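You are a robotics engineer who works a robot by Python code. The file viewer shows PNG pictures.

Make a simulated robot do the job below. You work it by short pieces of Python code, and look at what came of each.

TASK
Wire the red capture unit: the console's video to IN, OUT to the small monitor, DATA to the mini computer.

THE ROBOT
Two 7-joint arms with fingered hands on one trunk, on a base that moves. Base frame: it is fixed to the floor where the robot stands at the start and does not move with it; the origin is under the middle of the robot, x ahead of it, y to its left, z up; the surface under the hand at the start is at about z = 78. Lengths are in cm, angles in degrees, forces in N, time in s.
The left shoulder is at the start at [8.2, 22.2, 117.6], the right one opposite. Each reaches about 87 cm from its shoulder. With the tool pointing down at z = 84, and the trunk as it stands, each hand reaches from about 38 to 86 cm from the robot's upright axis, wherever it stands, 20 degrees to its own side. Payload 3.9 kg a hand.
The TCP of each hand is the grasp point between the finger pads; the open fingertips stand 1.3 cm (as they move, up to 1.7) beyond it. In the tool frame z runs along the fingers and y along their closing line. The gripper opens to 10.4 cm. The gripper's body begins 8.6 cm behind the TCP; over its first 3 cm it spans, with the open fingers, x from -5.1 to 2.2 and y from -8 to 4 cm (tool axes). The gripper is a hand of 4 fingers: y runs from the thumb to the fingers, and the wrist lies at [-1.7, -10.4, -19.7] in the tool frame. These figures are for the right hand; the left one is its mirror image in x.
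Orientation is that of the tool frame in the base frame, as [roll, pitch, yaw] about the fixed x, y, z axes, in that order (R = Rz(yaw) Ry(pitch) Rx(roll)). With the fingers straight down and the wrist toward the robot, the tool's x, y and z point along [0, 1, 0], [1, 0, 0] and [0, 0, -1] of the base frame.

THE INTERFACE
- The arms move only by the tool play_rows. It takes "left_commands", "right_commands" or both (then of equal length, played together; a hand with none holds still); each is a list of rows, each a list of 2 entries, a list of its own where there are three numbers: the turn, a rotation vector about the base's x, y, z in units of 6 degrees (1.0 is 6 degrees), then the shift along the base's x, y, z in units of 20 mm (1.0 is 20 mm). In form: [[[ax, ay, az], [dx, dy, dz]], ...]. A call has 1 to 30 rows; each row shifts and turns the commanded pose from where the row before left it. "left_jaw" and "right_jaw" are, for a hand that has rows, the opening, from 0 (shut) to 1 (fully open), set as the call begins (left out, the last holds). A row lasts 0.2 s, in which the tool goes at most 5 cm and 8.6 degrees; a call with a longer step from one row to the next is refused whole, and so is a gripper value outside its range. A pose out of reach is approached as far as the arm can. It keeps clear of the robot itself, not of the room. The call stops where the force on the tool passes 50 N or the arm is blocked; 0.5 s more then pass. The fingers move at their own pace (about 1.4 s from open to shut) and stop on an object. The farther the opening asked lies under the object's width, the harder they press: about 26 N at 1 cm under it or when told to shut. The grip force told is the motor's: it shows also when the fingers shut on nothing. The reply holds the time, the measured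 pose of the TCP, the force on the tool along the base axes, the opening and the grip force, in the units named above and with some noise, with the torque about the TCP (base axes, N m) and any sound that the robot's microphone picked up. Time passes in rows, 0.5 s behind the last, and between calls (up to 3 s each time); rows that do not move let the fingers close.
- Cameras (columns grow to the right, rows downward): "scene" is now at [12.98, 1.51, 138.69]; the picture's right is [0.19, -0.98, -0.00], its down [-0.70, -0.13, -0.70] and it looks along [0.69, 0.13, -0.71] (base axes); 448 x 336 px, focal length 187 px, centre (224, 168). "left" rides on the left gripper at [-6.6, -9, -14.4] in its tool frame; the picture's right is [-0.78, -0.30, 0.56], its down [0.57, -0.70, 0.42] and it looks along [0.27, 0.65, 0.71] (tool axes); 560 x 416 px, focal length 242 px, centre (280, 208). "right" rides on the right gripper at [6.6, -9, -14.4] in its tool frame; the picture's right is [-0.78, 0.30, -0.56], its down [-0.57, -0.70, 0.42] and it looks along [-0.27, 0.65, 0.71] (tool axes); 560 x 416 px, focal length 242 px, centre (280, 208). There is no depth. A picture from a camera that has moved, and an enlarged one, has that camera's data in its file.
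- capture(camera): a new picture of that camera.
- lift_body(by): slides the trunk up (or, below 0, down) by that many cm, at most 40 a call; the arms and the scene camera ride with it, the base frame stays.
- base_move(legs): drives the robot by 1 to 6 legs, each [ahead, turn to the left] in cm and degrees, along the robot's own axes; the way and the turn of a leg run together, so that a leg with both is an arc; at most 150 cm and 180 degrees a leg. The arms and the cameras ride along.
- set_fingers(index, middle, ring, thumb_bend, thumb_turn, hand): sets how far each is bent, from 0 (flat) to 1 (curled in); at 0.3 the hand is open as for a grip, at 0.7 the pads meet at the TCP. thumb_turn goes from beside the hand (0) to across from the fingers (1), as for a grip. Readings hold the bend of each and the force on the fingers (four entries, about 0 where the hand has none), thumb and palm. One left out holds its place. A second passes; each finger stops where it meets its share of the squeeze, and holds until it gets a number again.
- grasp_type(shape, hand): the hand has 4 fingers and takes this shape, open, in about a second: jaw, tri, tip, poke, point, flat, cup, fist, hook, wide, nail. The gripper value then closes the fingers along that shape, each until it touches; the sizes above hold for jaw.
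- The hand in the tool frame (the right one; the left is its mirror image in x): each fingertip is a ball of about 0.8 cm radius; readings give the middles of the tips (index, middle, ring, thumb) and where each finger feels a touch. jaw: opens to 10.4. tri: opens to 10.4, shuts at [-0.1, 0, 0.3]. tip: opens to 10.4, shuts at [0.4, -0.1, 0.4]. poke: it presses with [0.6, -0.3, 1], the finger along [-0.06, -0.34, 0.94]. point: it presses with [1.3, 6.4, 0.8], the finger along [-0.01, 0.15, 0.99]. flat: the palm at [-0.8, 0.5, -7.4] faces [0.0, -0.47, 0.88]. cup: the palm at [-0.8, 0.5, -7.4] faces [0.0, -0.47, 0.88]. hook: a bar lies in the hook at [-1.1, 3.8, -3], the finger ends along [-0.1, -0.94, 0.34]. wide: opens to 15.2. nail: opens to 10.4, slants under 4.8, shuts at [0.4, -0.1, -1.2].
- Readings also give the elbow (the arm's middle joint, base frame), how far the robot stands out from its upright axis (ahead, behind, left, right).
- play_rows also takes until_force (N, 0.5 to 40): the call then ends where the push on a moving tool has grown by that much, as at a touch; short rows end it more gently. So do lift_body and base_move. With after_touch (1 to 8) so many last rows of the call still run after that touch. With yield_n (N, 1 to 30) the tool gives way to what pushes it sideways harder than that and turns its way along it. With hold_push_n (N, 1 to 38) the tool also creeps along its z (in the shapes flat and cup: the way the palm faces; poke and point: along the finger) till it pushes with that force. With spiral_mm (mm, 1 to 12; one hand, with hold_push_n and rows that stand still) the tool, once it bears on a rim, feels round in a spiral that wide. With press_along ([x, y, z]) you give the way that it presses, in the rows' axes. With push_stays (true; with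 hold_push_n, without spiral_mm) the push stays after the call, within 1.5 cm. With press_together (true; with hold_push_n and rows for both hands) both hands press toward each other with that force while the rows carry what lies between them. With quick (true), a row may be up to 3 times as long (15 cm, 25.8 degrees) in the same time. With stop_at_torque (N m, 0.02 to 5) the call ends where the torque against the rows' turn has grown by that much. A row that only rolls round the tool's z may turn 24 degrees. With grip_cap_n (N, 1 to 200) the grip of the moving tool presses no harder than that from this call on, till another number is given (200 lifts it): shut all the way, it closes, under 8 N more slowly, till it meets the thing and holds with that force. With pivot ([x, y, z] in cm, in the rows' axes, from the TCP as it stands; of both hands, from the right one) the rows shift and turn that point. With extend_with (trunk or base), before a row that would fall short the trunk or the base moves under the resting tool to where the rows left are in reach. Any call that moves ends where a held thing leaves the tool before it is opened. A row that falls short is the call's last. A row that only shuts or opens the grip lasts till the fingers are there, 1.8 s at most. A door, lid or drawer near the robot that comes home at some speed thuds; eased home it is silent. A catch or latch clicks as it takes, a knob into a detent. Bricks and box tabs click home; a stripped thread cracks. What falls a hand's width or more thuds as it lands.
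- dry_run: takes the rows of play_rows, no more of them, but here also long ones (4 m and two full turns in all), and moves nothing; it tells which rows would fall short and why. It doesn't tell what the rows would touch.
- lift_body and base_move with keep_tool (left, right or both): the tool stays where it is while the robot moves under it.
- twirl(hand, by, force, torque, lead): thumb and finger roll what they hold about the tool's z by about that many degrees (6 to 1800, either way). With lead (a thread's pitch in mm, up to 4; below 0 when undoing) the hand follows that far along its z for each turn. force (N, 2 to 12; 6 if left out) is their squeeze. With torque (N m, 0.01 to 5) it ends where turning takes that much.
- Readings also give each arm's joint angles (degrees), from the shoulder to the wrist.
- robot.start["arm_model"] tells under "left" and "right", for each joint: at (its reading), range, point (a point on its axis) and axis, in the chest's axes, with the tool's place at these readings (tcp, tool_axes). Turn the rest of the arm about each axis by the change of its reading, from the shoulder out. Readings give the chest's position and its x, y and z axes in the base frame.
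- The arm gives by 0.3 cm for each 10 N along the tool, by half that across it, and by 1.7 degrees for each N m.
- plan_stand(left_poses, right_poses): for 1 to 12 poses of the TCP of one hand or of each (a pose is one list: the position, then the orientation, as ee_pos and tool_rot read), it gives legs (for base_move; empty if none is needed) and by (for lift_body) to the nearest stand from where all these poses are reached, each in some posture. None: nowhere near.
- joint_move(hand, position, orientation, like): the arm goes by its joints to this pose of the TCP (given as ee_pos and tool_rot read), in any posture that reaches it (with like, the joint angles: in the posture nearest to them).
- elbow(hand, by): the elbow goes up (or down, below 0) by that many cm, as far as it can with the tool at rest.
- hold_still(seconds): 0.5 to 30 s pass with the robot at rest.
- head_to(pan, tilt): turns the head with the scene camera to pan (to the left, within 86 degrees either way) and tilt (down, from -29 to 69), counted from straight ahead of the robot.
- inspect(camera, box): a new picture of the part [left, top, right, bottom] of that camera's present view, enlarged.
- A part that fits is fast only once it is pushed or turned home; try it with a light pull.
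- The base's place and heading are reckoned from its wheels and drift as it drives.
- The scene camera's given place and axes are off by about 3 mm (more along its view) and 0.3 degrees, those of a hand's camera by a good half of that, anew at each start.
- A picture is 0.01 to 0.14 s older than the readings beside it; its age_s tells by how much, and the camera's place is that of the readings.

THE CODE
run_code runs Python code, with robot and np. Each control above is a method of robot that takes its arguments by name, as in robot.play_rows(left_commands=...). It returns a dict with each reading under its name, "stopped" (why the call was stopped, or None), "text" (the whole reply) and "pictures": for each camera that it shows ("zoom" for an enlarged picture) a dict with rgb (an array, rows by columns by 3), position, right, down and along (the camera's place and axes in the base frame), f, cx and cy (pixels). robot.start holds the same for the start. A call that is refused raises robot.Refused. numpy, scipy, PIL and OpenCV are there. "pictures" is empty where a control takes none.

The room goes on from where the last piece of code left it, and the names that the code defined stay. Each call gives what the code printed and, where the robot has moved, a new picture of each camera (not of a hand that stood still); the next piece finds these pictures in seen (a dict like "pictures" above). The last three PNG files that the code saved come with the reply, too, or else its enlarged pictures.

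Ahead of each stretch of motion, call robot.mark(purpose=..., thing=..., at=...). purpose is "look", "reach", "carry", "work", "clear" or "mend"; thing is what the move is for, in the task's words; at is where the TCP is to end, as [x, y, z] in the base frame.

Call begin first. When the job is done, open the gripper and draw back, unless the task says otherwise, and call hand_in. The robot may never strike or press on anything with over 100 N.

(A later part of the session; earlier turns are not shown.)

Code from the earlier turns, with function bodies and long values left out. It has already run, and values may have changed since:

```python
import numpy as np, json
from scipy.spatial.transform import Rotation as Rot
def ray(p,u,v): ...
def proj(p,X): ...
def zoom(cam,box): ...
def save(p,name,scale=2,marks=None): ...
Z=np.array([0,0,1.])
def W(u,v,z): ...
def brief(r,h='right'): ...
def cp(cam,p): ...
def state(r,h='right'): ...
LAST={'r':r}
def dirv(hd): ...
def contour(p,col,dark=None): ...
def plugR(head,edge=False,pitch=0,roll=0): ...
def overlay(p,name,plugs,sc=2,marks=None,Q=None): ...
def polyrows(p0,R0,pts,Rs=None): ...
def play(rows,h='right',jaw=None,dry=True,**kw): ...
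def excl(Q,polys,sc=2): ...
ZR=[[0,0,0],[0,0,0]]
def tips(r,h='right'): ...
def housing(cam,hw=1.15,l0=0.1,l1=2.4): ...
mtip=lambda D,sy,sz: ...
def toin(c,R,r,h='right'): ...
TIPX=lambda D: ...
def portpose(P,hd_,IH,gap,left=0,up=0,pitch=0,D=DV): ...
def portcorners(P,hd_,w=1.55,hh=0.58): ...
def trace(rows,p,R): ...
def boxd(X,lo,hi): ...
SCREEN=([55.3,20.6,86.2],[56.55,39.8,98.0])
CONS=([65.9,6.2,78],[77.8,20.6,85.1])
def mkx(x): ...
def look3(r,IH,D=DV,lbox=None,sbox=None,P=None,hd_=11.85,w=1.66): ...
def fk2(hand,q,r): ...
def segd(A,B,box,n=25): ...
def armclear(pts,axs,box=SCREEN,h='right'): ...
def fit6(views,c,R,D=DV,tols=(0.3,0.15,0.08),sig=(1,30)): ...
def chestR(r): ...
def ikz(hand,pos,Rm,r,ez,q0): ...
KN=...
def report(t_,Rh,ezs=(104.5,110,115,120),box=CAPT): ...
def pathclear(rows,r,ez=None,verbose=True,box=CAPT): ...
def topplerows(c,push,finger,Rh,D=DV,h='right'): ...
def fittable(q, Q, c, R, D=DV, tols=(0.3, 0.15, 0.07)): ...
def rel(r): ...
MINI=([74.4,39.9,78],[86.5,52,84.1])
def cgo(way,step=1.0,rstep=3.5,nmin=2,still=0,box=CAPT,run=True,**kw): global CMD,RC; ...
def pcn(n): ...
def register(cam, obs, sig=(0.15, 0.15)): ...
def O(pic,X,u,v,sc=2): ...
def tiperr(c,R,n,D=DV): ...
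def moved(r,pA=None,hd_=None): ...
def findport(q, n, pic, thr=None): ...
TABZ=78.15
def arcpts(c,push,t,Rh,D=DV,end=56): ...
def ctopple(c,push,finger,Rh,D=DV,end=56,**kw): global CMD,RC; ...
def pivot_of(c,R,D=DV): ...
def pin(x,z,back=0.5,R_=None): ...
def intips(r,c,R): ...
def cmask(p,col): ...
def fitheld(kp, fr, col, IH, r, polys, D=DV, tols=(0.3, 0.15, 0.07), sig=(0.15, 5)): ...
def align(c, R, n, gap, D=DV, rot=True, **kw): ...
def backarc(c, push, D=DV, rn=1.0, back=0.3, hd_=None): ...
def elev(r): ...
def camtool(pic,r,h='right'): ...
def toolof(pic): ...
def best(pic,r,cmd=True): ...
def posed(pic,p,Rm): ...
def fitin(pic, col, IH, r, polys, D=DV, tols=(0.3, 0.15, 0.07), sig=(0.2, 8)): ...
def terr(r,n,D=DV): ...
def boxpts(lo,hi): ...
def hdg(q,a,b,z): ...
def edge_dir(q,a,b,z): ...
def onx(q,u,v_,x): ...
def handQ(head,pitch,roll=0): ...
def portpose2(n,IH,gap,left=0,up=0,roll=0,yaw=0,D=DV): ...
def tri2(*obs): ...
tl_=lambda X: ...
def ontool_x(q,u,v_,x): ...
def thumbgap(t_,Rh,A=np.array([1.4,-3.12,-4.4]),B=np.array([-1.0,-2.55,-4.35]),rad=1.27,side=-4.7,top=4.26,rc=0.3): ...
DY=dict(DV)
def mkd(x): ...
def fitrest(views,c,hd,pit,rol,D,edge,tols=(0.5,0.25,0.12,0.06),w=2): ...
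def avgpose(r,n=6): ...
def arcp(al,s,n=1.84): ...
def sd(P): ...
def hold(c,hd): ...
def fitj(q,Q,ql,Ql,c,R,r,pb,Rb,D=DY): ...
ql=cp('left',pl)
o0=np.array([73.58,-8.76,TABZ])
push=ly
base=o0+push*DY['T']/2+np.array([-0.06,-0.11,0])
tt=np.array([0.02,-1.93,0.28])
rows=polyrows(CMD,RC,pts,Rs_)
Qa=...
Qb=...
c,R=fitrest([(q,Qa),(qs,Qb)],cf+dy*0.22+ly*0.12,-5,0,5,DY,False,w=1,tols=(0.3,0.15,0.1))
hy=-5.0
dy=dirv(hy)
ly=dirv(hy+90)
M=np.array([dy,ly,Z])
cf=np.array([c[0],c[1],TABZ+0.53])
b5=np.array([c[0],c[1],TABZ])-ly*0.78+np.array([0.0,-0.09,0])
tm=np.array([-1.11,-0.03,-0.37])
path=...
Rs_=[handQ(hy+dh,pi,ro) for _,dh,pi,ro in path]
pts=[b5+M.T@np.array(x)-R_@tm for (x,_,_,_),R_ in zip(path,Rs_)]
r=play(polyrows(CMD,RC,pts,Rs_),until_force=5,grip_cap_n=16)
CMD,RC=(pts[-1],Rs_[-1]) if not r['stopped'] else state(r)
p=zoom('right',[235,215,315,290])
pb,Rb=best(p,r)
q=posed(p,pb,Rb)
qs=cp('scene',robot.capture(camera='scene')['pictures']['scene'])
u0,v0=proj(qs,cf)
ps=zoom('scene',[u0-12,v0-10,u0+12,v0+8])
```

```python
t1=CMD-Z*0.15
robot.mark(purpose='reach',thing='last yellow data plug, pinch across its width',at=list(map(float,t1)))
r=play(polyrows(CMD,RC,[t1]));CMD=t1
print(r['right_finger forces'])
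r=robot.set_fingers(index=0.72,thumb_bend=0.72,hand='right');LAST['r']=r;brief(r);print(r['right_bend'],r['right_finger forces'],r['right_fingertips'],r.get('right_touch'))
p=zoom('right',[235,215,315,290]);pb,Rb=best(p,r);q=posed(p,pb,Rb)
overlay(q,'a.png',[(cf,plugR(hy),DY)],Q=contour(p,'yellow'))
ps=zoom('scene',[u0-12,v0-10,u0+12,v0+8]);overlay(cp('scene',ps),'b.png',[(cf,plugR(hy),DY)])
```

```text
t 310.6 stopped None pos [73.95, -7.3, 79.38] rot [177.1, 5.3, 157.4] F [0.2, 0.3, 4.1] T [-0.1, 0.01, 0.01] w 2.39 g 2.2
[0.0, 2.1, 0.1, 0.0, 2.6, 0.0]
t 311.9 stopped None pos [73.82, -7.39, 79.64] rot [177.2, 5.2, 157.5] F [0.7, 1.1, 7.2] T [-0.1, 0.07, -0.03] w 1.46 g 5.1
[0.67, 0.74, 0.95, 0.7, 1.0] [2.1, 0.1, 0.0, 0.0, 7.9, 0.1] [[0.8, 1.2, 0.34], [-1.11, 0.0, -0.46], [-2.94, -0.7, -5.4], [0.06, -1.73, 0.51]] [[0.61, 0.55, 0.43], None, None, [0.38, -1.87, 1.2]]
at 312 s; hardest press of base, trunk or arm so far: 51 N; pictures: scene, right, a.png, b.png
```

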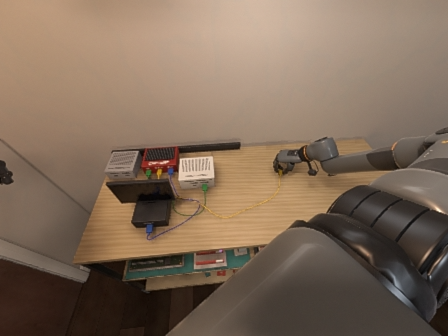

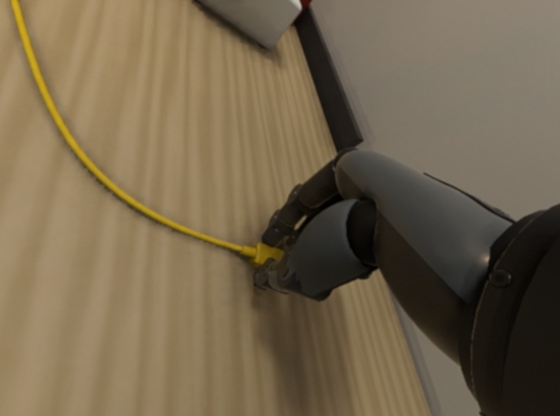

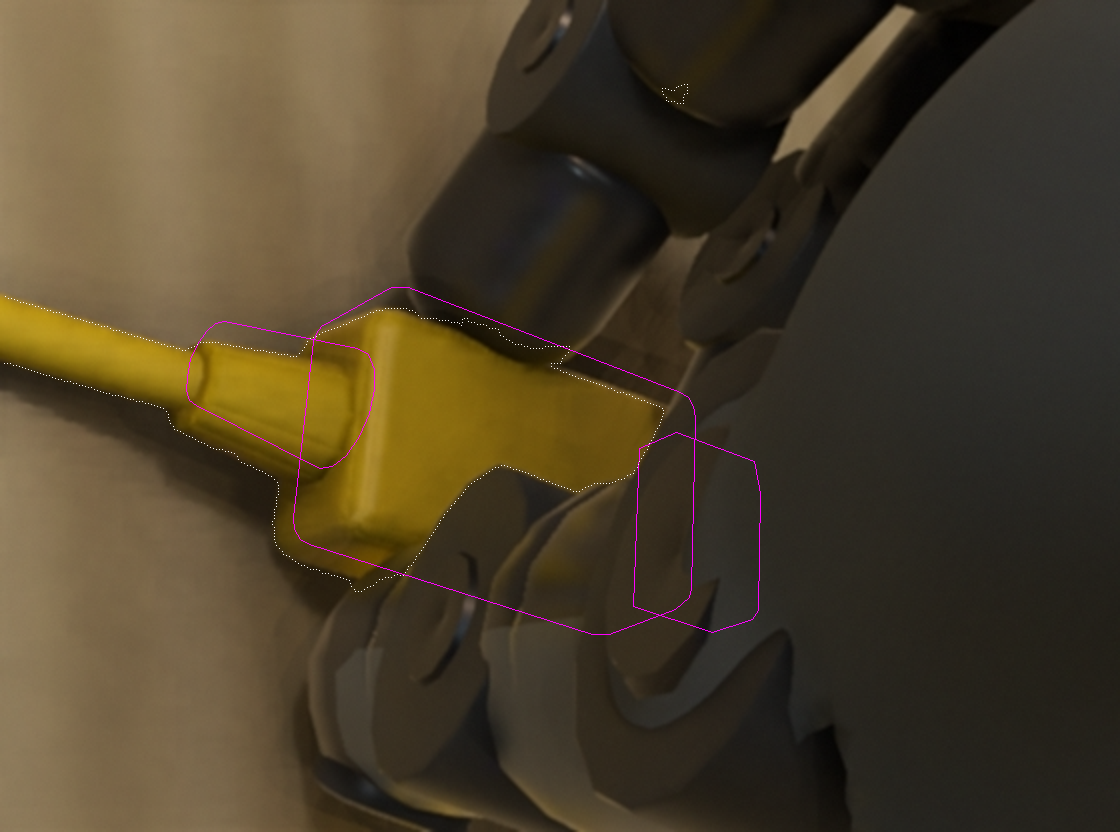

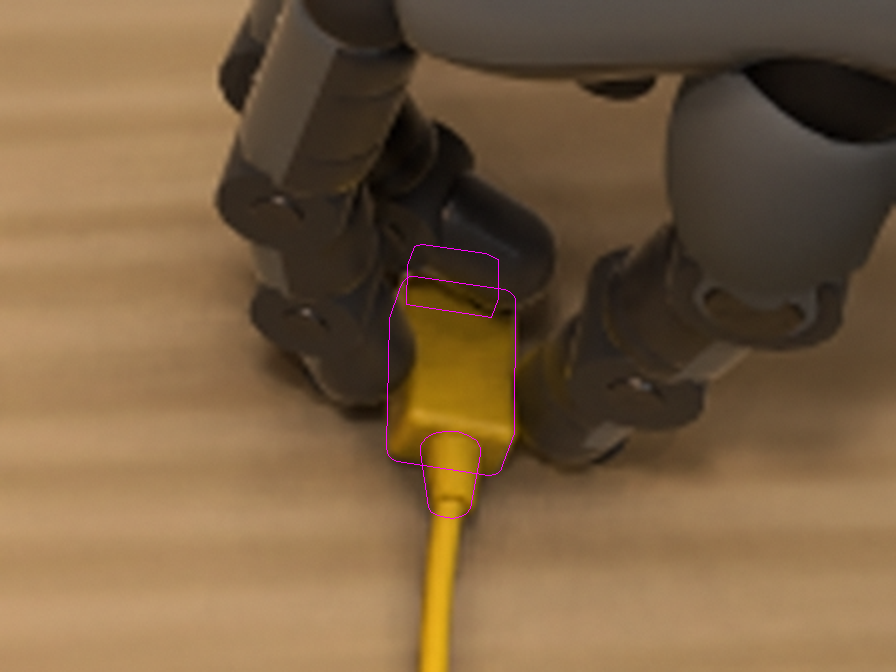

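```python
tt=np.array(r['right_fingertips'][3]);Rn=Rot.from_rotvec(np.radians(-3)*dy).as_matrix()@RC;t1=CMD+RC@tt-Rn@tt
r=play(polyrows(CMD,RC,[t1],[Rn]));CMD,RC=t1,Rn
print(r['right_finger forces'],r['right_fingertips'])
r=play([ZR]*3,jaw=0,grip_cap_n=16);print(r['right_bend'],r['right_finger forces'],r['right_fingertips'],r.get('right_touch'))
p=zoom('right',[235,215,315,290]);pb,Rb=best(p,r,cmd=False);q=posed(p,pb,Rb)
overlay(q,'a.png',[(cf,plugR(hy),DY)],Q=contour(p,'yellow'))
ps=zoom('scene',[u0-12,v0-10,u0+12,v0+8]);overlay(cp('scene',ps),'b.png',[(cf,plugR(hy),DY)])
print([M@(pb+Rb@np.array(t)-cf) for t in r['right_fingertips']])
```

```text
t 312.6 stopped None pos [73.91, -7.22, 79.56] rot [179.8, 6.3, 157.7] F [-1.4, 1.7, 6.4] T [-0.11, 0.06, -0.02] w 1.47 g 4.7
[1.9, 0.1, 0.1, 0.0, 7.0, 0.0] [[0.83, 1.14, 0.39], [-1.06, -0.06, -0.29], [-2.94, -0.7, -5.4], [0.04, -1.65, 0.53]]
t 313.9 stopped None pos [73.89, -7.35, 79.32] rot [179.7, 6.2, 157.8] F [-1.0, -0.5, 5.0] T [0.06, 0.02, 0.04] w 0.58 g 16.1
[0.67, 0.96, 1.0, 0.7, 1.0] [22.3, 0.0, 0.0, 0.0, 19.4, 0.0] [[0.84, 1.22, 0.42], [-1.05, -0.37, -5.1], [-2.96, -0.56, -6.23], [-0.33, -1.17, 0.42]] [[0.59, 0.86, 0.52], None, None, [-0.01, -0.67, 0.42]]
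[array([-0.29,  1.43,  0.17]), array([ 0.47, -0.5 ,  5.85]), array([ 2.11, -1.22,  7.18]), array([ 0.12, -1.2 ,  0.28])]
at 314 s; hardest press of base, trunk or arm so far: 51 N; pictures: scene, right, a.png, b.png
```

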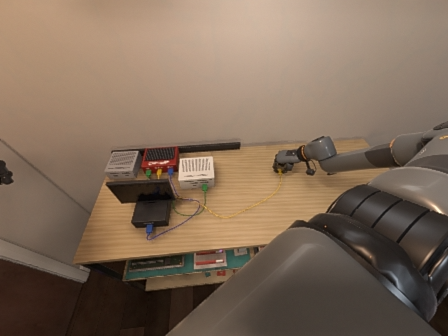

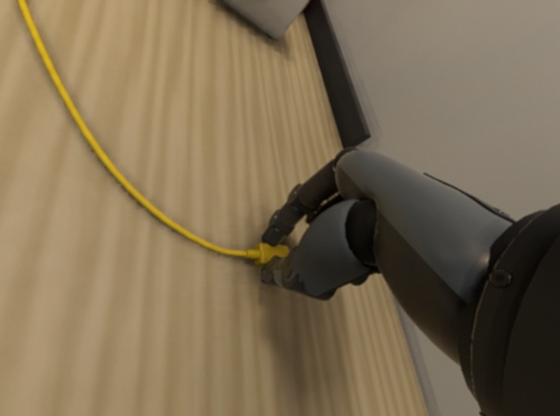

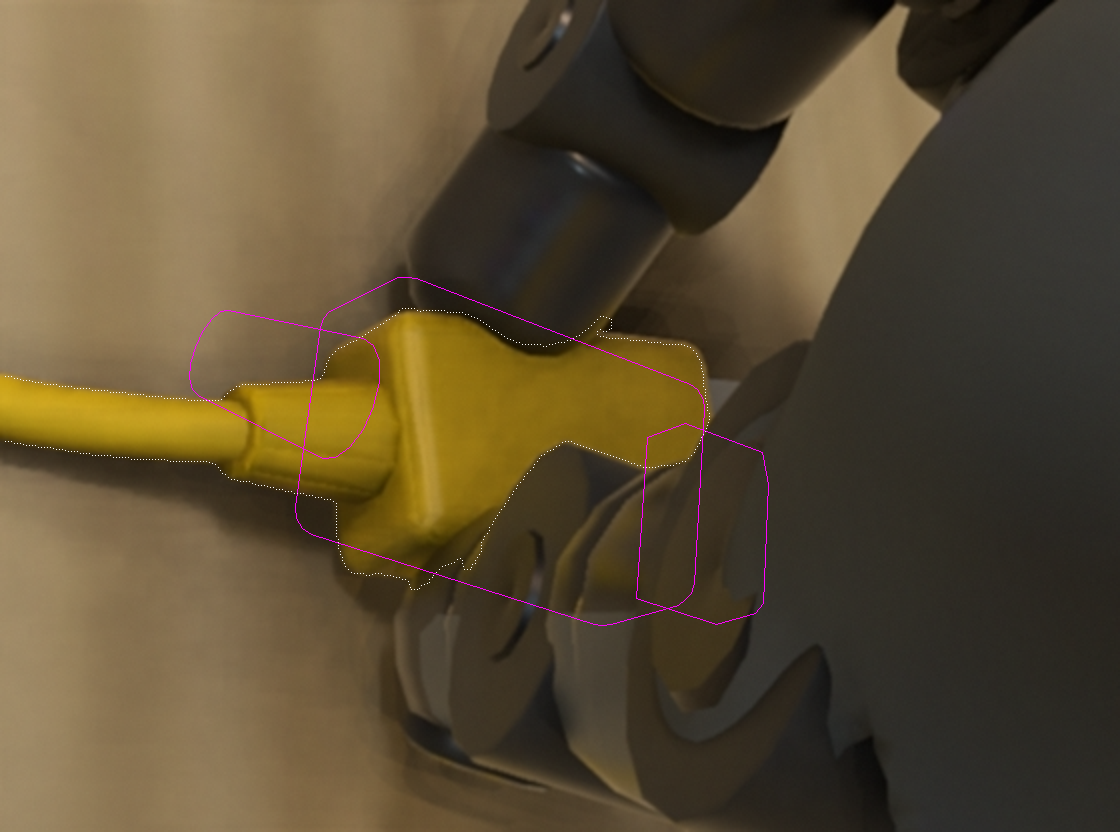

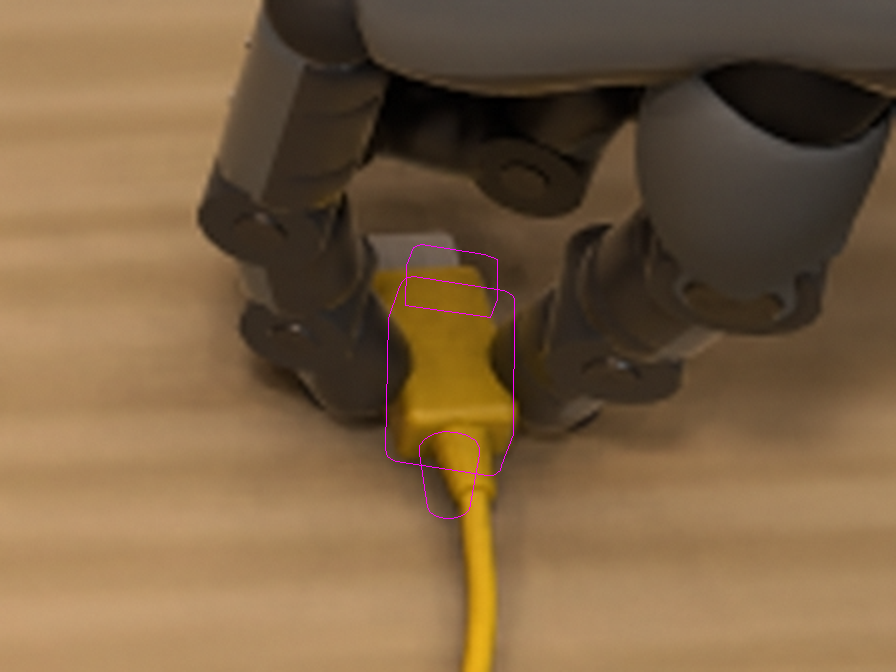

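```python
t1=CMD+Z*0.45
robot.mark(purpose='carry',thing='last yellow data plug to the mini computer DATA',at=list(map(float,t1)))
r=play(polyrows(CMD,RC,[CMD+Z*0.2,t1]));CMD=t1;print(r['right_bend'],r['right_finger forces'],r['right_fingertips'],r.get('right_touch'))
p=zoom('right',[235,215,315,290]);pb,Rb=best(p,r);q=posed(p,pb,Rb)
ps=zoom('scene',[u0-12,v0-10,u0+12,v0+8]);qs=cp('scene',ps)
FPZ=[[(0,0),(238,0),(238,380),(220,480),(150,600),(0,600)],[(460,150),(640,150),(620,345),(540,370),(460,325)],[(390,590),(440,540),(540,420),(660,450),(705,420),(800,420),(800,832),(390,832)]]
c0=cf+dy*0.1+ly*0.1+Z*0.25;IH=(Rb.T@(c0-pb),Rb.T@plugR(8))
IH,Q,q0=fitin(p,'yellow',IH,r,FPZ,D=DY,sig=(0.3,10));print(IH);c,R=pb+Rb@IH[0],Rb@IH[1];print(Rot.from_matrix(R).as_euler('ZYX',degrees=True)*[1,-1,1])
overlay(q,'a.png',[(c,R,DY)],Q=Q);overlay(qs,'b.png',[(c,R,DY)])
r6=dict(r);r6['chest position']=list(np.array(r['chest position'])-[0,0,6]);r6['right_joint angles']=[65,46.7,-90,74,91,-17,-12];r_keep=r;r=r6
for gap in (1.0,0.4,-0.95):
    t_,Rh=portpose2('mDATA',IH,gap,D=DY);print(Rot.from_matrix(Rh).as_euler('xyz',degrees=True),end=' ');report(t_,Rh,ezs=(108,113,118),box=MINI)
r=r_keep
```

```text
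t 314.9 stopped None pos [73.91, -7.26, 79.79] rot [179.8, 6.2, 157.8] F [-0.6, 0.2, -0.3] T [0.0, -0.03, 0.03] w 0.53 g 15.9
[0.66, 1.0, 1.0, 0.7, 1.0] [17.7, 0.0, 0.1, 0.0, 17.7, 0.0] [[0.87, 1.29, 0.48], [-1.09, -0.36, -5.72], [-3.02, -0.39, -6.55], [-0.02, -1.25, 0.34]] [[0.61, 0.8, 0.42], None, None, [0.08, -0.6, 0.43]]
dx [0.   0.06 0.1  4.63 1.9  9.77] sd [0.03 0.05 0.08 1.58 1.95 0.61] tips [array([-0.37,  1.34,  0.4 ]), array([-0.43, -1.35,  0.51])] touch [array([-0.3 ,  0.79,  0.47]), array([-0.29, -0.71,  0.45])]
(array([0.12, 0.13, 0.92]), array([[-0.93,  0.34, -0.15],
       [ 0.34,  0.94,  0.06],
       [ 0.16,  0.01, -0.99]]))
[-2.28 -3.26 -2.39]
[176.34   8.43 169.2 ] cam 0.0 knuckle 0.6 | ez 108(e0.0): [-1.9  0.   0.3] ez 113(e0.0): [-1.5  0.   0.4] ez 118(e0.0): [-0.7  0.   0.8] 
[176.34   8.43 169.2 ] cam 0.0 knuckle 0.6 | ez 108(e0.0): [-1.4  0.   0.9] ez 113(e0.0): [-1.  0.  1.] ez 118(e0.0): [-0.3  0.   1.4] 
[176.34   8.43 169.2 ] cam 0.5 knuckle 0.3 | ez 108(e0.0): [-0.4  0.   2.2] ez 113(e0.0): [0.  0.  2.3] ez 118(e0.0): [0.6 0.2 2.5]
at 315 s; hardest press of base, trunk or arm so far: 51 N; pictures: scene, right, a.png, b.png
```

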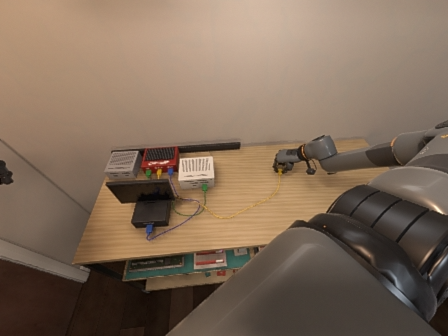

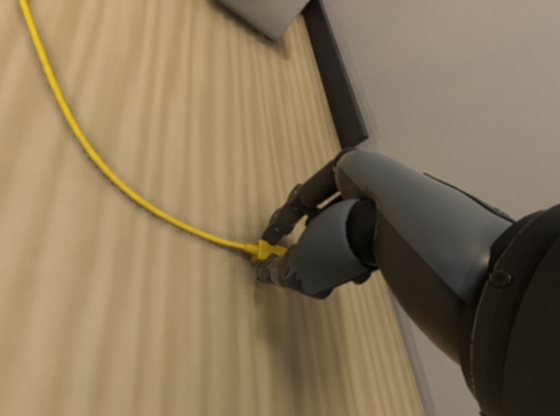

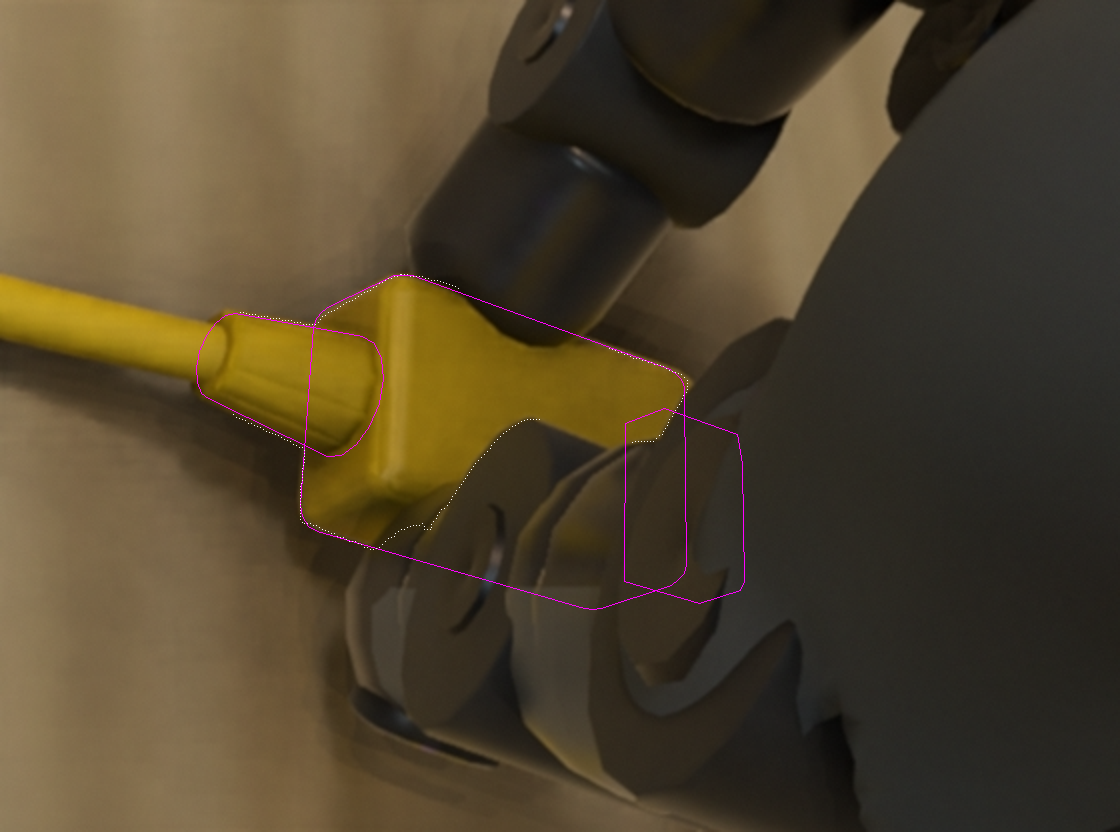

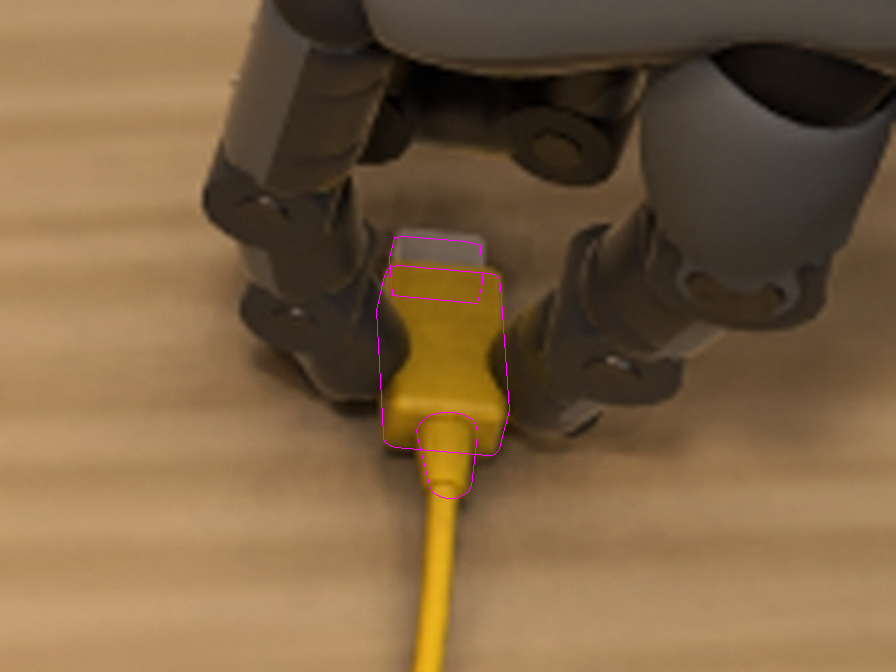

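```python
pD=np.array([66.19,45.06,81.55]);RD=Rot.from_euler('xyz',[173.9,3.0,-177.7],degrees=True).as_matrix()
def intool(q,p_,R_):
    o=dict(q);o['position']=R_.T@(np.array(q['position'])-p_)
    for k in('right','down','along'): o[k]=R_.T@np.array(q[k])
    return o
a1=intool(ql,pD,RD);a2=intool(qs,pb,Rb)
print('DIP disc',tri2((a1,310,158),(a2,276,73)))
ps2=zoom('scene',[u0-13,v0-14,u0+7,v0+1]);q2=cp('scene',ps2)
overlay(q2,'a.png',[],marks=[pb+Rb@np.array(k) for k in KN])
```

```text
DIP disc (array([  4.69,   3.24, -11.93]), [array([108.,  89.]), array([  -2., -107.])])
at 315 s; hardest press of base, trunk or arm so far: 51 N; pictures: a.png
```

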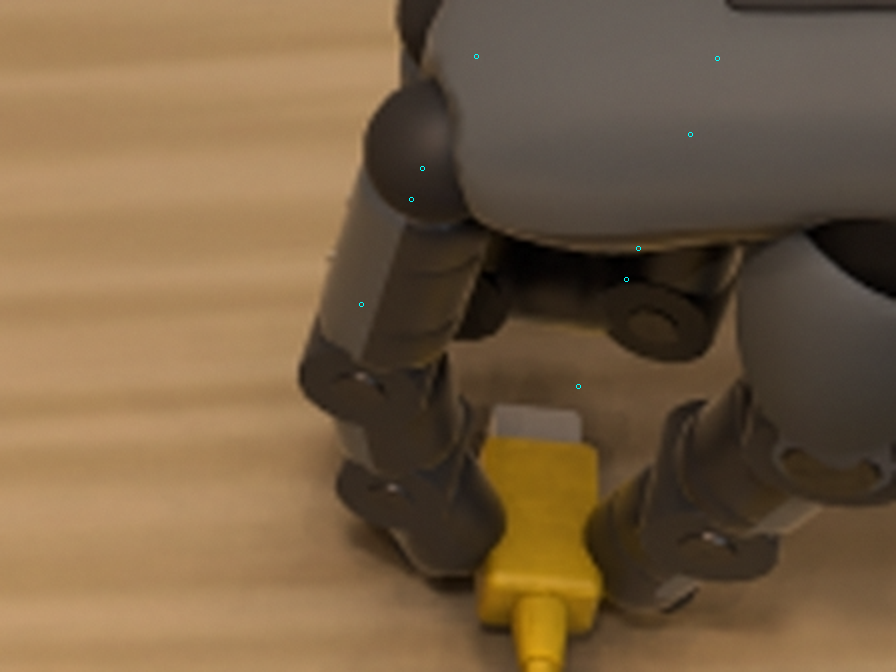

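```python
a3=intool(q2,pb,Rb)
X,e=tri2((a1,620,316),(a2,552,146),(a3,654,322));print('DIP disc',X,e)
def onx(q,u,v,x):
    dd=ray(q,u/2,v/2);dd=dd[-1] if isinstance(dd,tuple) else dd;o=np.array(q['position']);return o+dd*(x-o[0])/dd[0]
for nm,uvp in(('DIP c',(654,322)),('DIP bottom',(668,361)),('phal bottom',(560,323)),('PIP bottom',(478,340)),('PIP right edge',(508,305))): print(nm,onx(a3,*uvp,X[0]))
for nm,uvp in(('DIP bottom',(600,375)),('phal back',(575,378)),('phal back2',(468,465))): print(nm,onx(a1,*uvp,X[0]),onx(a1,*uvp,X[0]-0.4))
print('index PIP',tri2((a1,418,643),(a3,362,378)),'index DIP',tri2((a1,488,742),(a3,392,488)))
```

```text
DIP disc [ 0.05 -0.31 -4.46] [array([-2., -2.]), array([3., 2.]), array([-3.,  2.])]
DIP c [ 0.05 -0.35 -4.51]
DIP bottom [ 0.05 -0.69 -3.82]
phal bottom [ 0.05  0.8  -3.77]
PIP bottom [ 0.05  1.75 -2.76]
PIP right edge [ 0.05  1.52 -3.74]
DIP bottom [ 0.05 -0.05 -3.67] [-0.35 -0.21 -3.21]
phal back [ 0.05  0.22 -3.83] [-0.35  0.07 -3.36]
phal back2 [ 0.05  1.49 -3.36] [-0.35  1.35 -2.89]
index PIP (array([ 1.61,  2.9 , -2.98]), [array([-4., -5.]), array([-1.,  6.])]) index DIP (array([ 1.05,  2.14, -0.03]), [array([-4., -6.]), array([-2.,  6.])])
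at 315 s; hardest press of base, trunk or arm so far: 51 N; pictures: none, as the robot has not moved
```

```python
KN=np.array([(-2.0,2.2,-2.6),(0,2.2,-2.6),(-4.1,2.0,-3.1),(-2.2,2.0,-3.1),(-2.0,1.4,-2.9),(-2.0,3.0,-3.0),(-2.0,-0.3,-3.7),(-4.1,-0.3,-4.2),(-5.1,3,-8.6),(-5.1,-3,-8.6)])
print(SCREEN,MINI)
pin=np.array([0.42,0.02,0.41])
def modIH(IH,dp,ds):
    c0,R0=IH;Rx=Rot.from_rotvec(np.radians(-dp)*R0[:,1]).as_matrix();Rz=Rot.from_rotvec(np.radians(-ds)*R0[:,2]).as_matrix();A=Rz@Rx
    return pin+A@(c0-pin),A@R0
r_keep=r
for dz in (0,-6):
  r=dict(r_keep);r['chest position']=list(np.array(r['chest position'])+[0,0,dz]);r['right_joint angles']=[65,46.7,-90,74,91,-17,-12]
  for dp,ds in[(7,0),(9,0),(7,6),(7,10)]:
    I2=modIH(IH,dp,ds)
    for gap in (0.4,-0.95):
        t_,Rh=portpose2('mDATA',I2,gap,D=DY);print(dz,dp,ds,gap,Rot.from_matrix(Rh).as_euler('xyz',degrees=True).round(0),end=' ');report(t_,Rh,ezs=(110,118),box=MINI)
r=r_keep
```

```text
([56.2, 20.6, 86.2], [58.2, 39.8, 98.0]) ([74.4, 39.9, 78], [86.5, 52, 84.1])
0 7 0 0.4 [179.   2. 169.] cam 1.0 knuckle 0.3 | ez 110(e0.0): [1.4 1.3 3.7] ez 118(e0.0): [1.3 0.8 3.4] 
0 7 0 -0.95 [179.   2. 169.] cam 2.4 knuckle 0.3 | ez 112(e0.0): [2.7 2.9 5.2] ez 115(e0.0): [3.8 4.  5.5] 
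0 9 0 0.4 [179.  -0. 169.] cam 1.6 knuckle 0.2 | ez 111(e0.0): [2.3 2.7 4.7] ez 117(e0.0): [4.1 4.4 5.3] 
0 9 0 -0.95 [179.  -0. 169.] cam 2.9 knuckle 0.2 | ez 114(e0.1): [3.8 3.8 5.9] ez 115(e0.1): [4.2 3.8 5.9] 
0 7 6 0.4 [178.   2. 175.] cam 1.7 knuckle 0.4 | ez 111(e0.0): [2.6 3.5 5.1] ez 117(e0.0): [4.6 5.4 5.8] 
0 7 6 -0.95 [178.   2. 175.] cam 3.1 knuckle 0.3 | ez 114(e0.2): [4.3 4.6 6.3] ez 115(e0.1): [4.7 4.7 6.4] 
0 7 10 0.4 [178.   2. 179.] cam 2.3 knuckle 0.4 | ez 112(e0.0): [3.6 4.6 6. ] ez 115(e0.0): [5.1 6.  6.5] 
0 7 10 -0.95 [178.   2. 179.] cam 3.6 knuckle 0.4 | ez 114(e0.5): [5.1 5.7 7. ] ez 115(e0.5): [5.3 5.7 7. ] 
-6 7 0 0.4 [179.   2. 169.] cam 1.0 knuckle 0.3 | ez 110(e0.0): [1.1 0.9 3.3] ez 118(e0.0): [1.1 1.1 3.3] 
-6 7 0 -0.95 [179.   2. 169.] cam 2.4 knuckle 0.3 | ez 110(e0.0): [2.1 2.1 4.7] ez 118(e0.0): [2.6 2.1 4.7] 
-6 9 0 0.4 [179.  -0. 169.] cam 1.6 knuckle 0.2 | ez 110(e0.0): [1.8 1.6 4.1] ez 118(e0.0): [2.  1.5 4. ] 
-6 9 0 -0.95 [179.  -0. 169.] cam 2.9 knuckle 0.2 | ez 110(e0.0): [2.8 2.8 5.4] ez 118(e0.0): [4.1 3.2 5.7] 
-6 7 6 0.4 [178.   2. 175.] cam 1.7 knuckle 0.4 | ez 110(e0.0): [2.2 1.8 4.4] ez 118(e0.0): [2.6 1.9 4.5] 
-6 7 6 -0.95 [178.   2. 175.] cam 3.1 knuckle 0.3 | ez 110(e0.0): [3.2 3.2 5.8] ez 118(e0.0): [5.6 5.  6.6] 
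-6 7 10 0.4 [178.   2. 179.] cam 2.3 knuckle 0.4 | ez 110(e0.0): [3.  2.6 5.3] ez 118(e0.0): [4.4 3.5 5.7] 
-6 7 10 -0.95 [178.   2. 179.] cam 3.6 knuckle 0.4 | ez 110(e0.0): [3.8 4.2 6.7] ez 117(e0.0): [6.6 6.4 7.5]
at 315 s; hardest press of base, trunk or arm so far: 51 N; pictures: none, as the robot has not moved
```

```python
hd=-2.0;dy=dirv(hd);ly=dirv(hd+90)
P0=CMD+RC@pin
def pose_(dp,dz): R_=Rot.from_rotvec(np.radians(dp)*ly).as_matrix()@RC;return P0+Z*dz-R_@pin,R_
way=[pose_(2.5,-0.15),pose_(5,-0.32),pose_(7,-0.42),pose_(7,-0.45)]
robot.mark(purpose='work',thing='swivel the last yellow plug level in the pinch',at=list(map(float,way[-1][0])))
r=play(polyrows(CMD,RC,[w[0] for w in way],[w[1] for w in way]));CMD,RC=way[-1];print(r['right_finger forces'],r['right_fingertips'])
t1=CMD+Z*5.0+ly*1.0
robot.mark(purpose='carry',thing='last yellow data plug to the mini computer DATA',at=list(map(float,t1)))
r=cgo([(CMD+Z*1.0,RC),(t1,RC)],step=1.2);print(r['right_finger forces'],r['right_fingertips'])
p=zoom('right',[235,215,315,290]);pb,Rb=best(p,r);q=posed(p,pb,Rb)
IH,Q,q0=fitin(p,'yellow',modIH(IH,7,0),r,FPZ,D=DY,sig=(0.3,10));print(IH);c,R=pb+Rb@IH[0],Rb@IH[1];print(Rot.from_matrix(R).as_euler('ZYX',degrees=True)*[1,-1,1])
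qs=cp('scene',robot.capture(camera='scene')['pictures']['scene']);u0,v0=proj(qs,c)
ps=zoom('scene',[u0-12,v0-10,u0+12,v0+8]);qs=cp('scene',ps)
overlay(q,'a.png',[(c,R,DY)],Q=Q);overlay(qs,'b.png',[(c,R,DY)],Q=contour(ps,'yellow'))
```

```text
t 315.9 stopped None pos [73.94, -7.23, 79.41] rot [-177.7, -0.4, 158.0] F [-0.8, -0.9, 5.1] T [0.03, 0.0, -0.02] w 0.54 g 16.5
[18.1, 0.1, 0.0, 0.0, 18.9, 0.0] [[0.87, 1.29, 0.48], [-1.09, -0.36, -5.72], [-3.02, -0.39, -6.55], [-0.02, -1.25, 0.34]]
min cam,knuckle,forearm,disc,wrist [45.81 43.76 53.1  55.43 47.42] 7
t 317.7 stopped None pos [73.87, -6.48, 84.1] rot [-177.5, -0.3, 157.9] F [0.3, 0.3, -0.1] T [0.02, -0.02, 0.02] w 0.53 g 16.1
[17.6, 0.1, 0.1, 0.0, 17.5, 0.0] [[0.87, 1.29, 0.48], [-1.09, -0.36, -5.72], [-3.02, -0.39, -6.55], [0.11, -1.36, 0.42]]
dx [ 0.03  0.03  0.17 -1.99  4.32  6.36] sd [0.03 0.06 0.09 2.17 2.31 1.11] tips [array([-0.53,  1.28,  0.46]), array([-0.44, -1.47,  0.66])] touch [array([-0.51,  0.74,  0.57]), array([-0.5 , -0.73,  0.72])]
(array([0.1 , 0.18, 1.05]), array([[-0.97,  0.24, -0.11],
       [ 0.24,  0.97, -0.02],
       [ 0.1 , -0.05, -0.99]]))
[-8.25 -6.58  0.43]
at 318 s; hardest press of base, trunk or arm so far: 51 N; pictures: scene, right, a.png, b.png
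```

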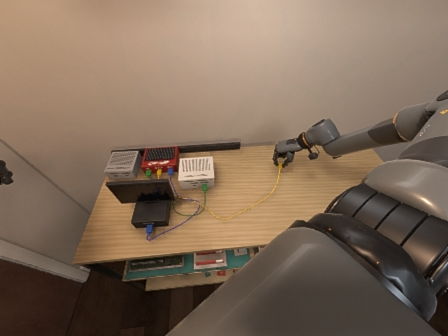

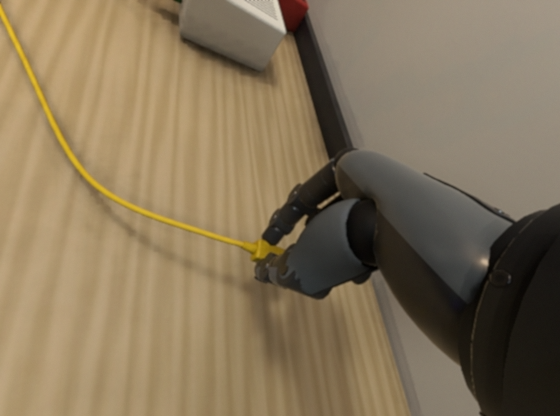

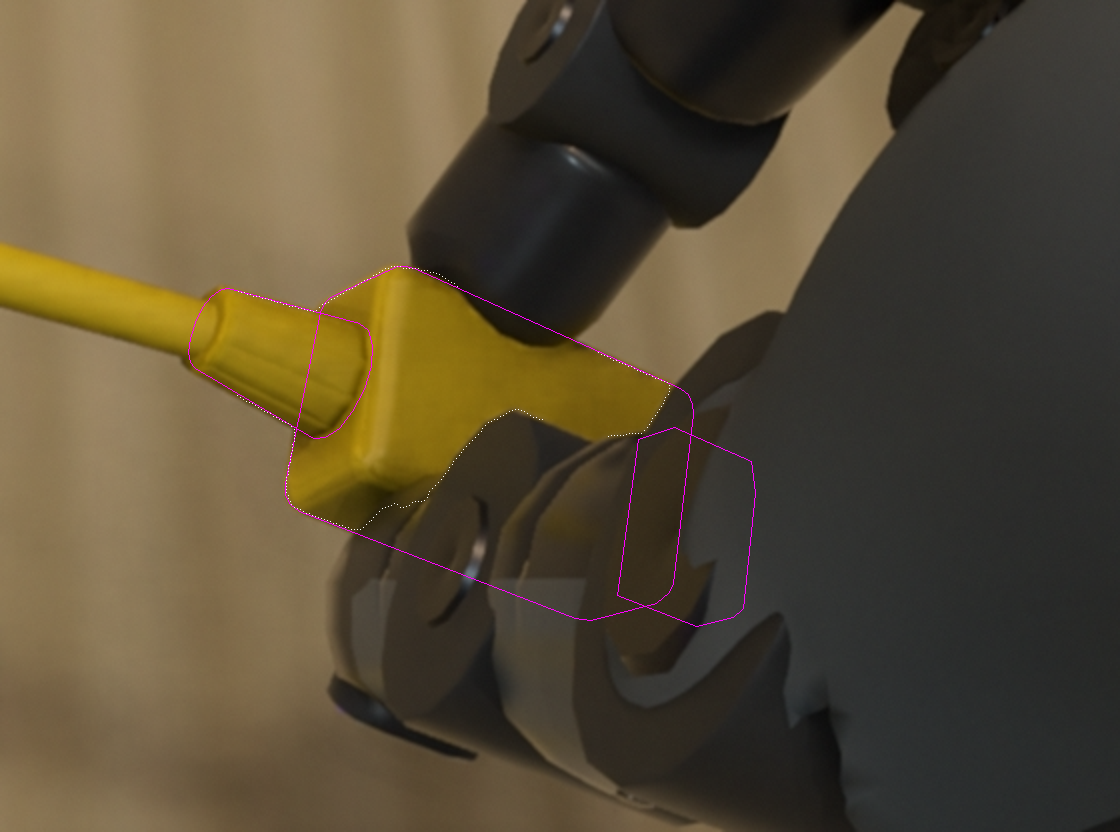

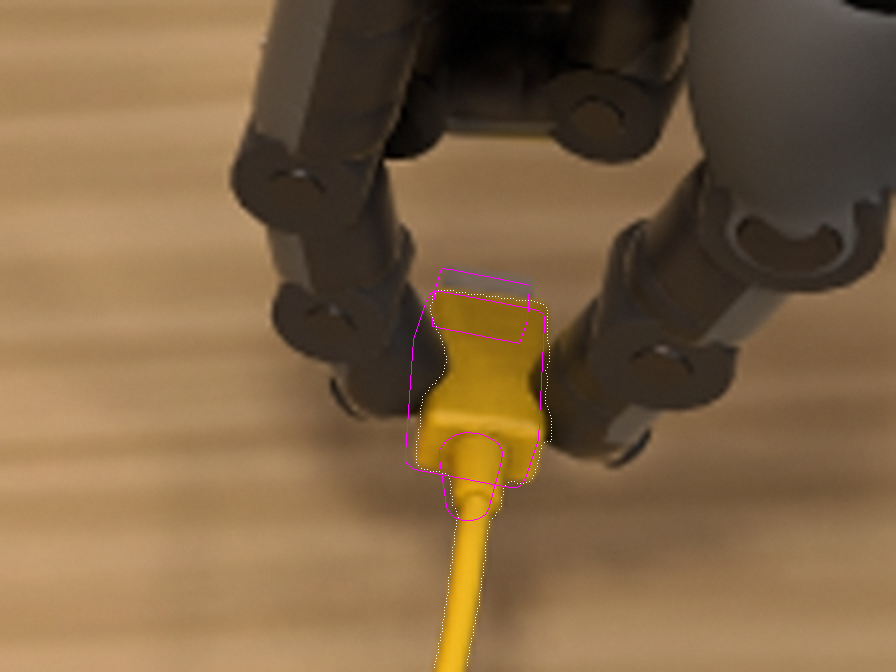

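```python
Qs=excl(contour(ps,'yellow'),[[(400,315),(460,315),(460,400),(420,405),(400,400)],[(520,335),(570,335),(570,445),(545,440),(520,400)],[(420,512),(520,512),(520,672),(420,672)]])
c,R,sh=fitj(q,Q,qs,Qs,c,R,r,pb,Rb);intips(r,c,R)
IH=(Rb.T@(c-pb),Rb.T@R);print(IH)
overlay(q,'a.png',[(c,R,DY)],Q=Q);overlay(qs,'b.png',[(c+sh,R,DY)],Q=Qs)
def minirep(I2,dz=-5,yaws=(0,3),gaps=(0.35,-0.95)):
    global r
    rk=r;r=dict(rk);r['chest position']=list(np.array(rk['chest position'])+[0,0,dz]);r['right_joint angles']=[65,46.7,-90,74,91,-17,-12]
    for yaw in yaws:
        for gap in gaps:
            t_,Rh=portpose2('mDATA',I2,gap,yaw=yaw,D=DY);print(yaw,gap,Rot.from_matrix(Rh).as_euler('xyz',degrees=True).round(0),end=' ');report(t_,Rh,ezs=(110,118),box=MINI)
    r=rk
minirep(IH)
```

```text
dx [-0.02 -0.    0.02 -4.96  0.4   0.63  0.1  -0.03] sd [0.05 0.04 0.1  0.94 0.45 0.25 0.07 0.03] hpr [-8.18 -6.27 -4.57]
tips in plug [array([-0.53,  1.24,  0.55]), array([-0.44, -1.52,  0.51])] touch [array([-0.5 ,  0.69,  0.61]), array([-0.49, -0.79,  0.64])]
(array([0.12, 0.17, 1.03]), array([[-0.97,  0.25, -0.08],
       [ 0.24,  0.97,  0.06],
       [ 0.09,  0.04, -0.99]]))
0 0.35 [176.   5. 175.] cam 0.9 knuckle 0.7 | ez 110(e0.0): [1.  0.8 3.3] ez 118(e0.0): [1.  1.1 3.2] 
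0 -0.95 [176.   5. 175.] cam 2.2 knuckle 0.7 | ez 110(e0.0): [2.  2.  4.6] ez 118(e0.0): [2.4 2.  4.5] 
3 0.35 [176.   5. 178.] cam 1.3 knuckle 0.7 | ez 110(e0.0): [1.6 1.4 3.9] ez 118(e0.0): [1.7 1.4 3.8] 
3 -0.95 [176.   5. 178.] cam 2.6 knuckle 0.7 | ez 110(e0.0): [2.6 2.6 5.2] ez 118(e0.0): [3.5 2.7 5.3]
at 318 s; hardest press of base, trunk or arm so far: 51 N; pictures: a.png, b.png
```

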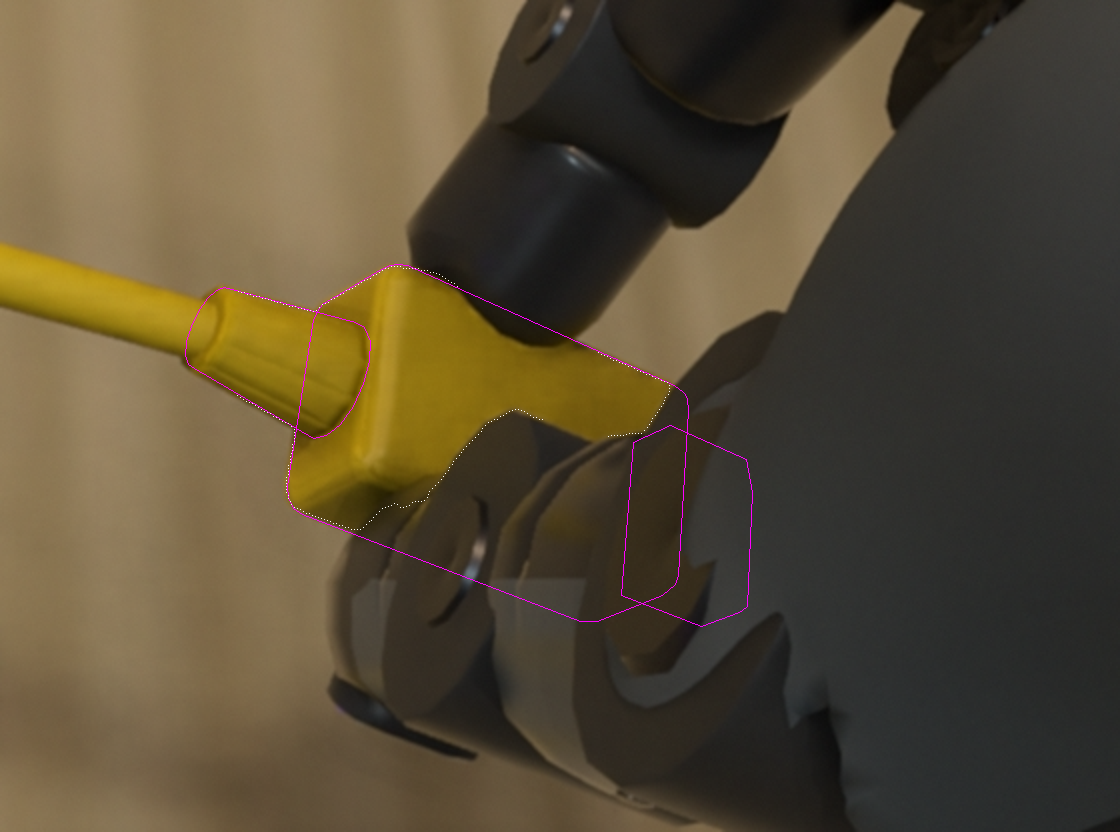

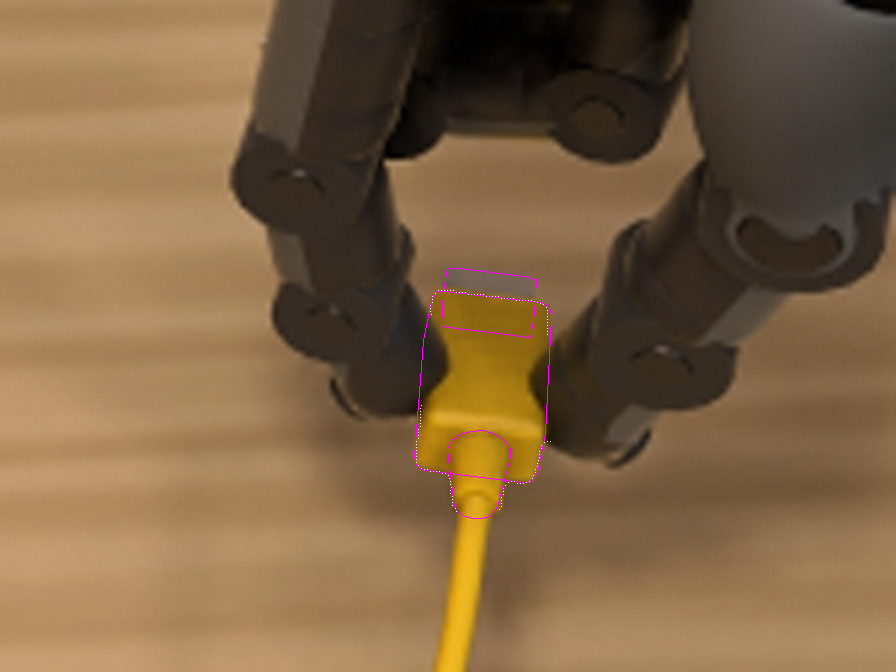

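```python
def hold(c,hd,pit=-3): Rh=plugR(hd,pitch=pit)@IH[1].T;return (c-Rh@IH[0],Rh)
way=[hold(W(67.5,-14,91),0),hold(W(65,0,97),6),hold(W(66,13,99),12)]
robot.mark(purpose='carry',thing='last yellow data plug to the mini computer DATA',at=list(map(float,way[-1][0])))
r=cgo(way,step=3.0,rstep=5,box=CONS);print(r['right_finger forces'],r['right_elbow'],r['right_joint angles'],r['chest position'])
z0=r['chest position'][2]
r=robot.lift_body(by=-5);LAST['r']=r;brief(r);print(r['chest position'],r['right_elbow'],r['right_joint angles'],r['left_ee_pos'])
ps=zoom('scene',[100,130,300,265]);save(ps,'a.png',2)
```

```text
min cam,knuckle,forearm,disc,wrist [21.57 16.24 27.63 30.06 24.19] 16
t 321.5 stopped None pos [61.5, 27.45, 99.99] rot [177.0, 1.8, 177.7] F [-0.1, -0.4, -0.1] T [0.04, 0.02, -0.01] w 0.61 g 16.2
[17.5, 0.0, 0.1, 0.0, 17.5, 0.1] [49.78, -7.31, 141.86] [-42.8, 144.8, 12.4, 118.9, 48.0, 9.4, 60.0] [7.24, 7.18, 124.06]
t 322.7 stopped None pos [61.47, 27.35, 94.99] rot [177.1, 1.7, 177.7] F [-0.6, 0.7, -0.3] T [-0.02, -0.03, -0.02] w 0.61 g 15.9
[7.26, 7.21, 119.08] [49.65, -7.51, 137.22] [-42.4, 145.2, 12.2, 119.2, 49.9, 9.4, 58.4] [34.12, 60.98, 107.97]
at 323 s; hardest press of base, trunk or arm so far: 51 N; pictures: scene, right, left, a.png
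```

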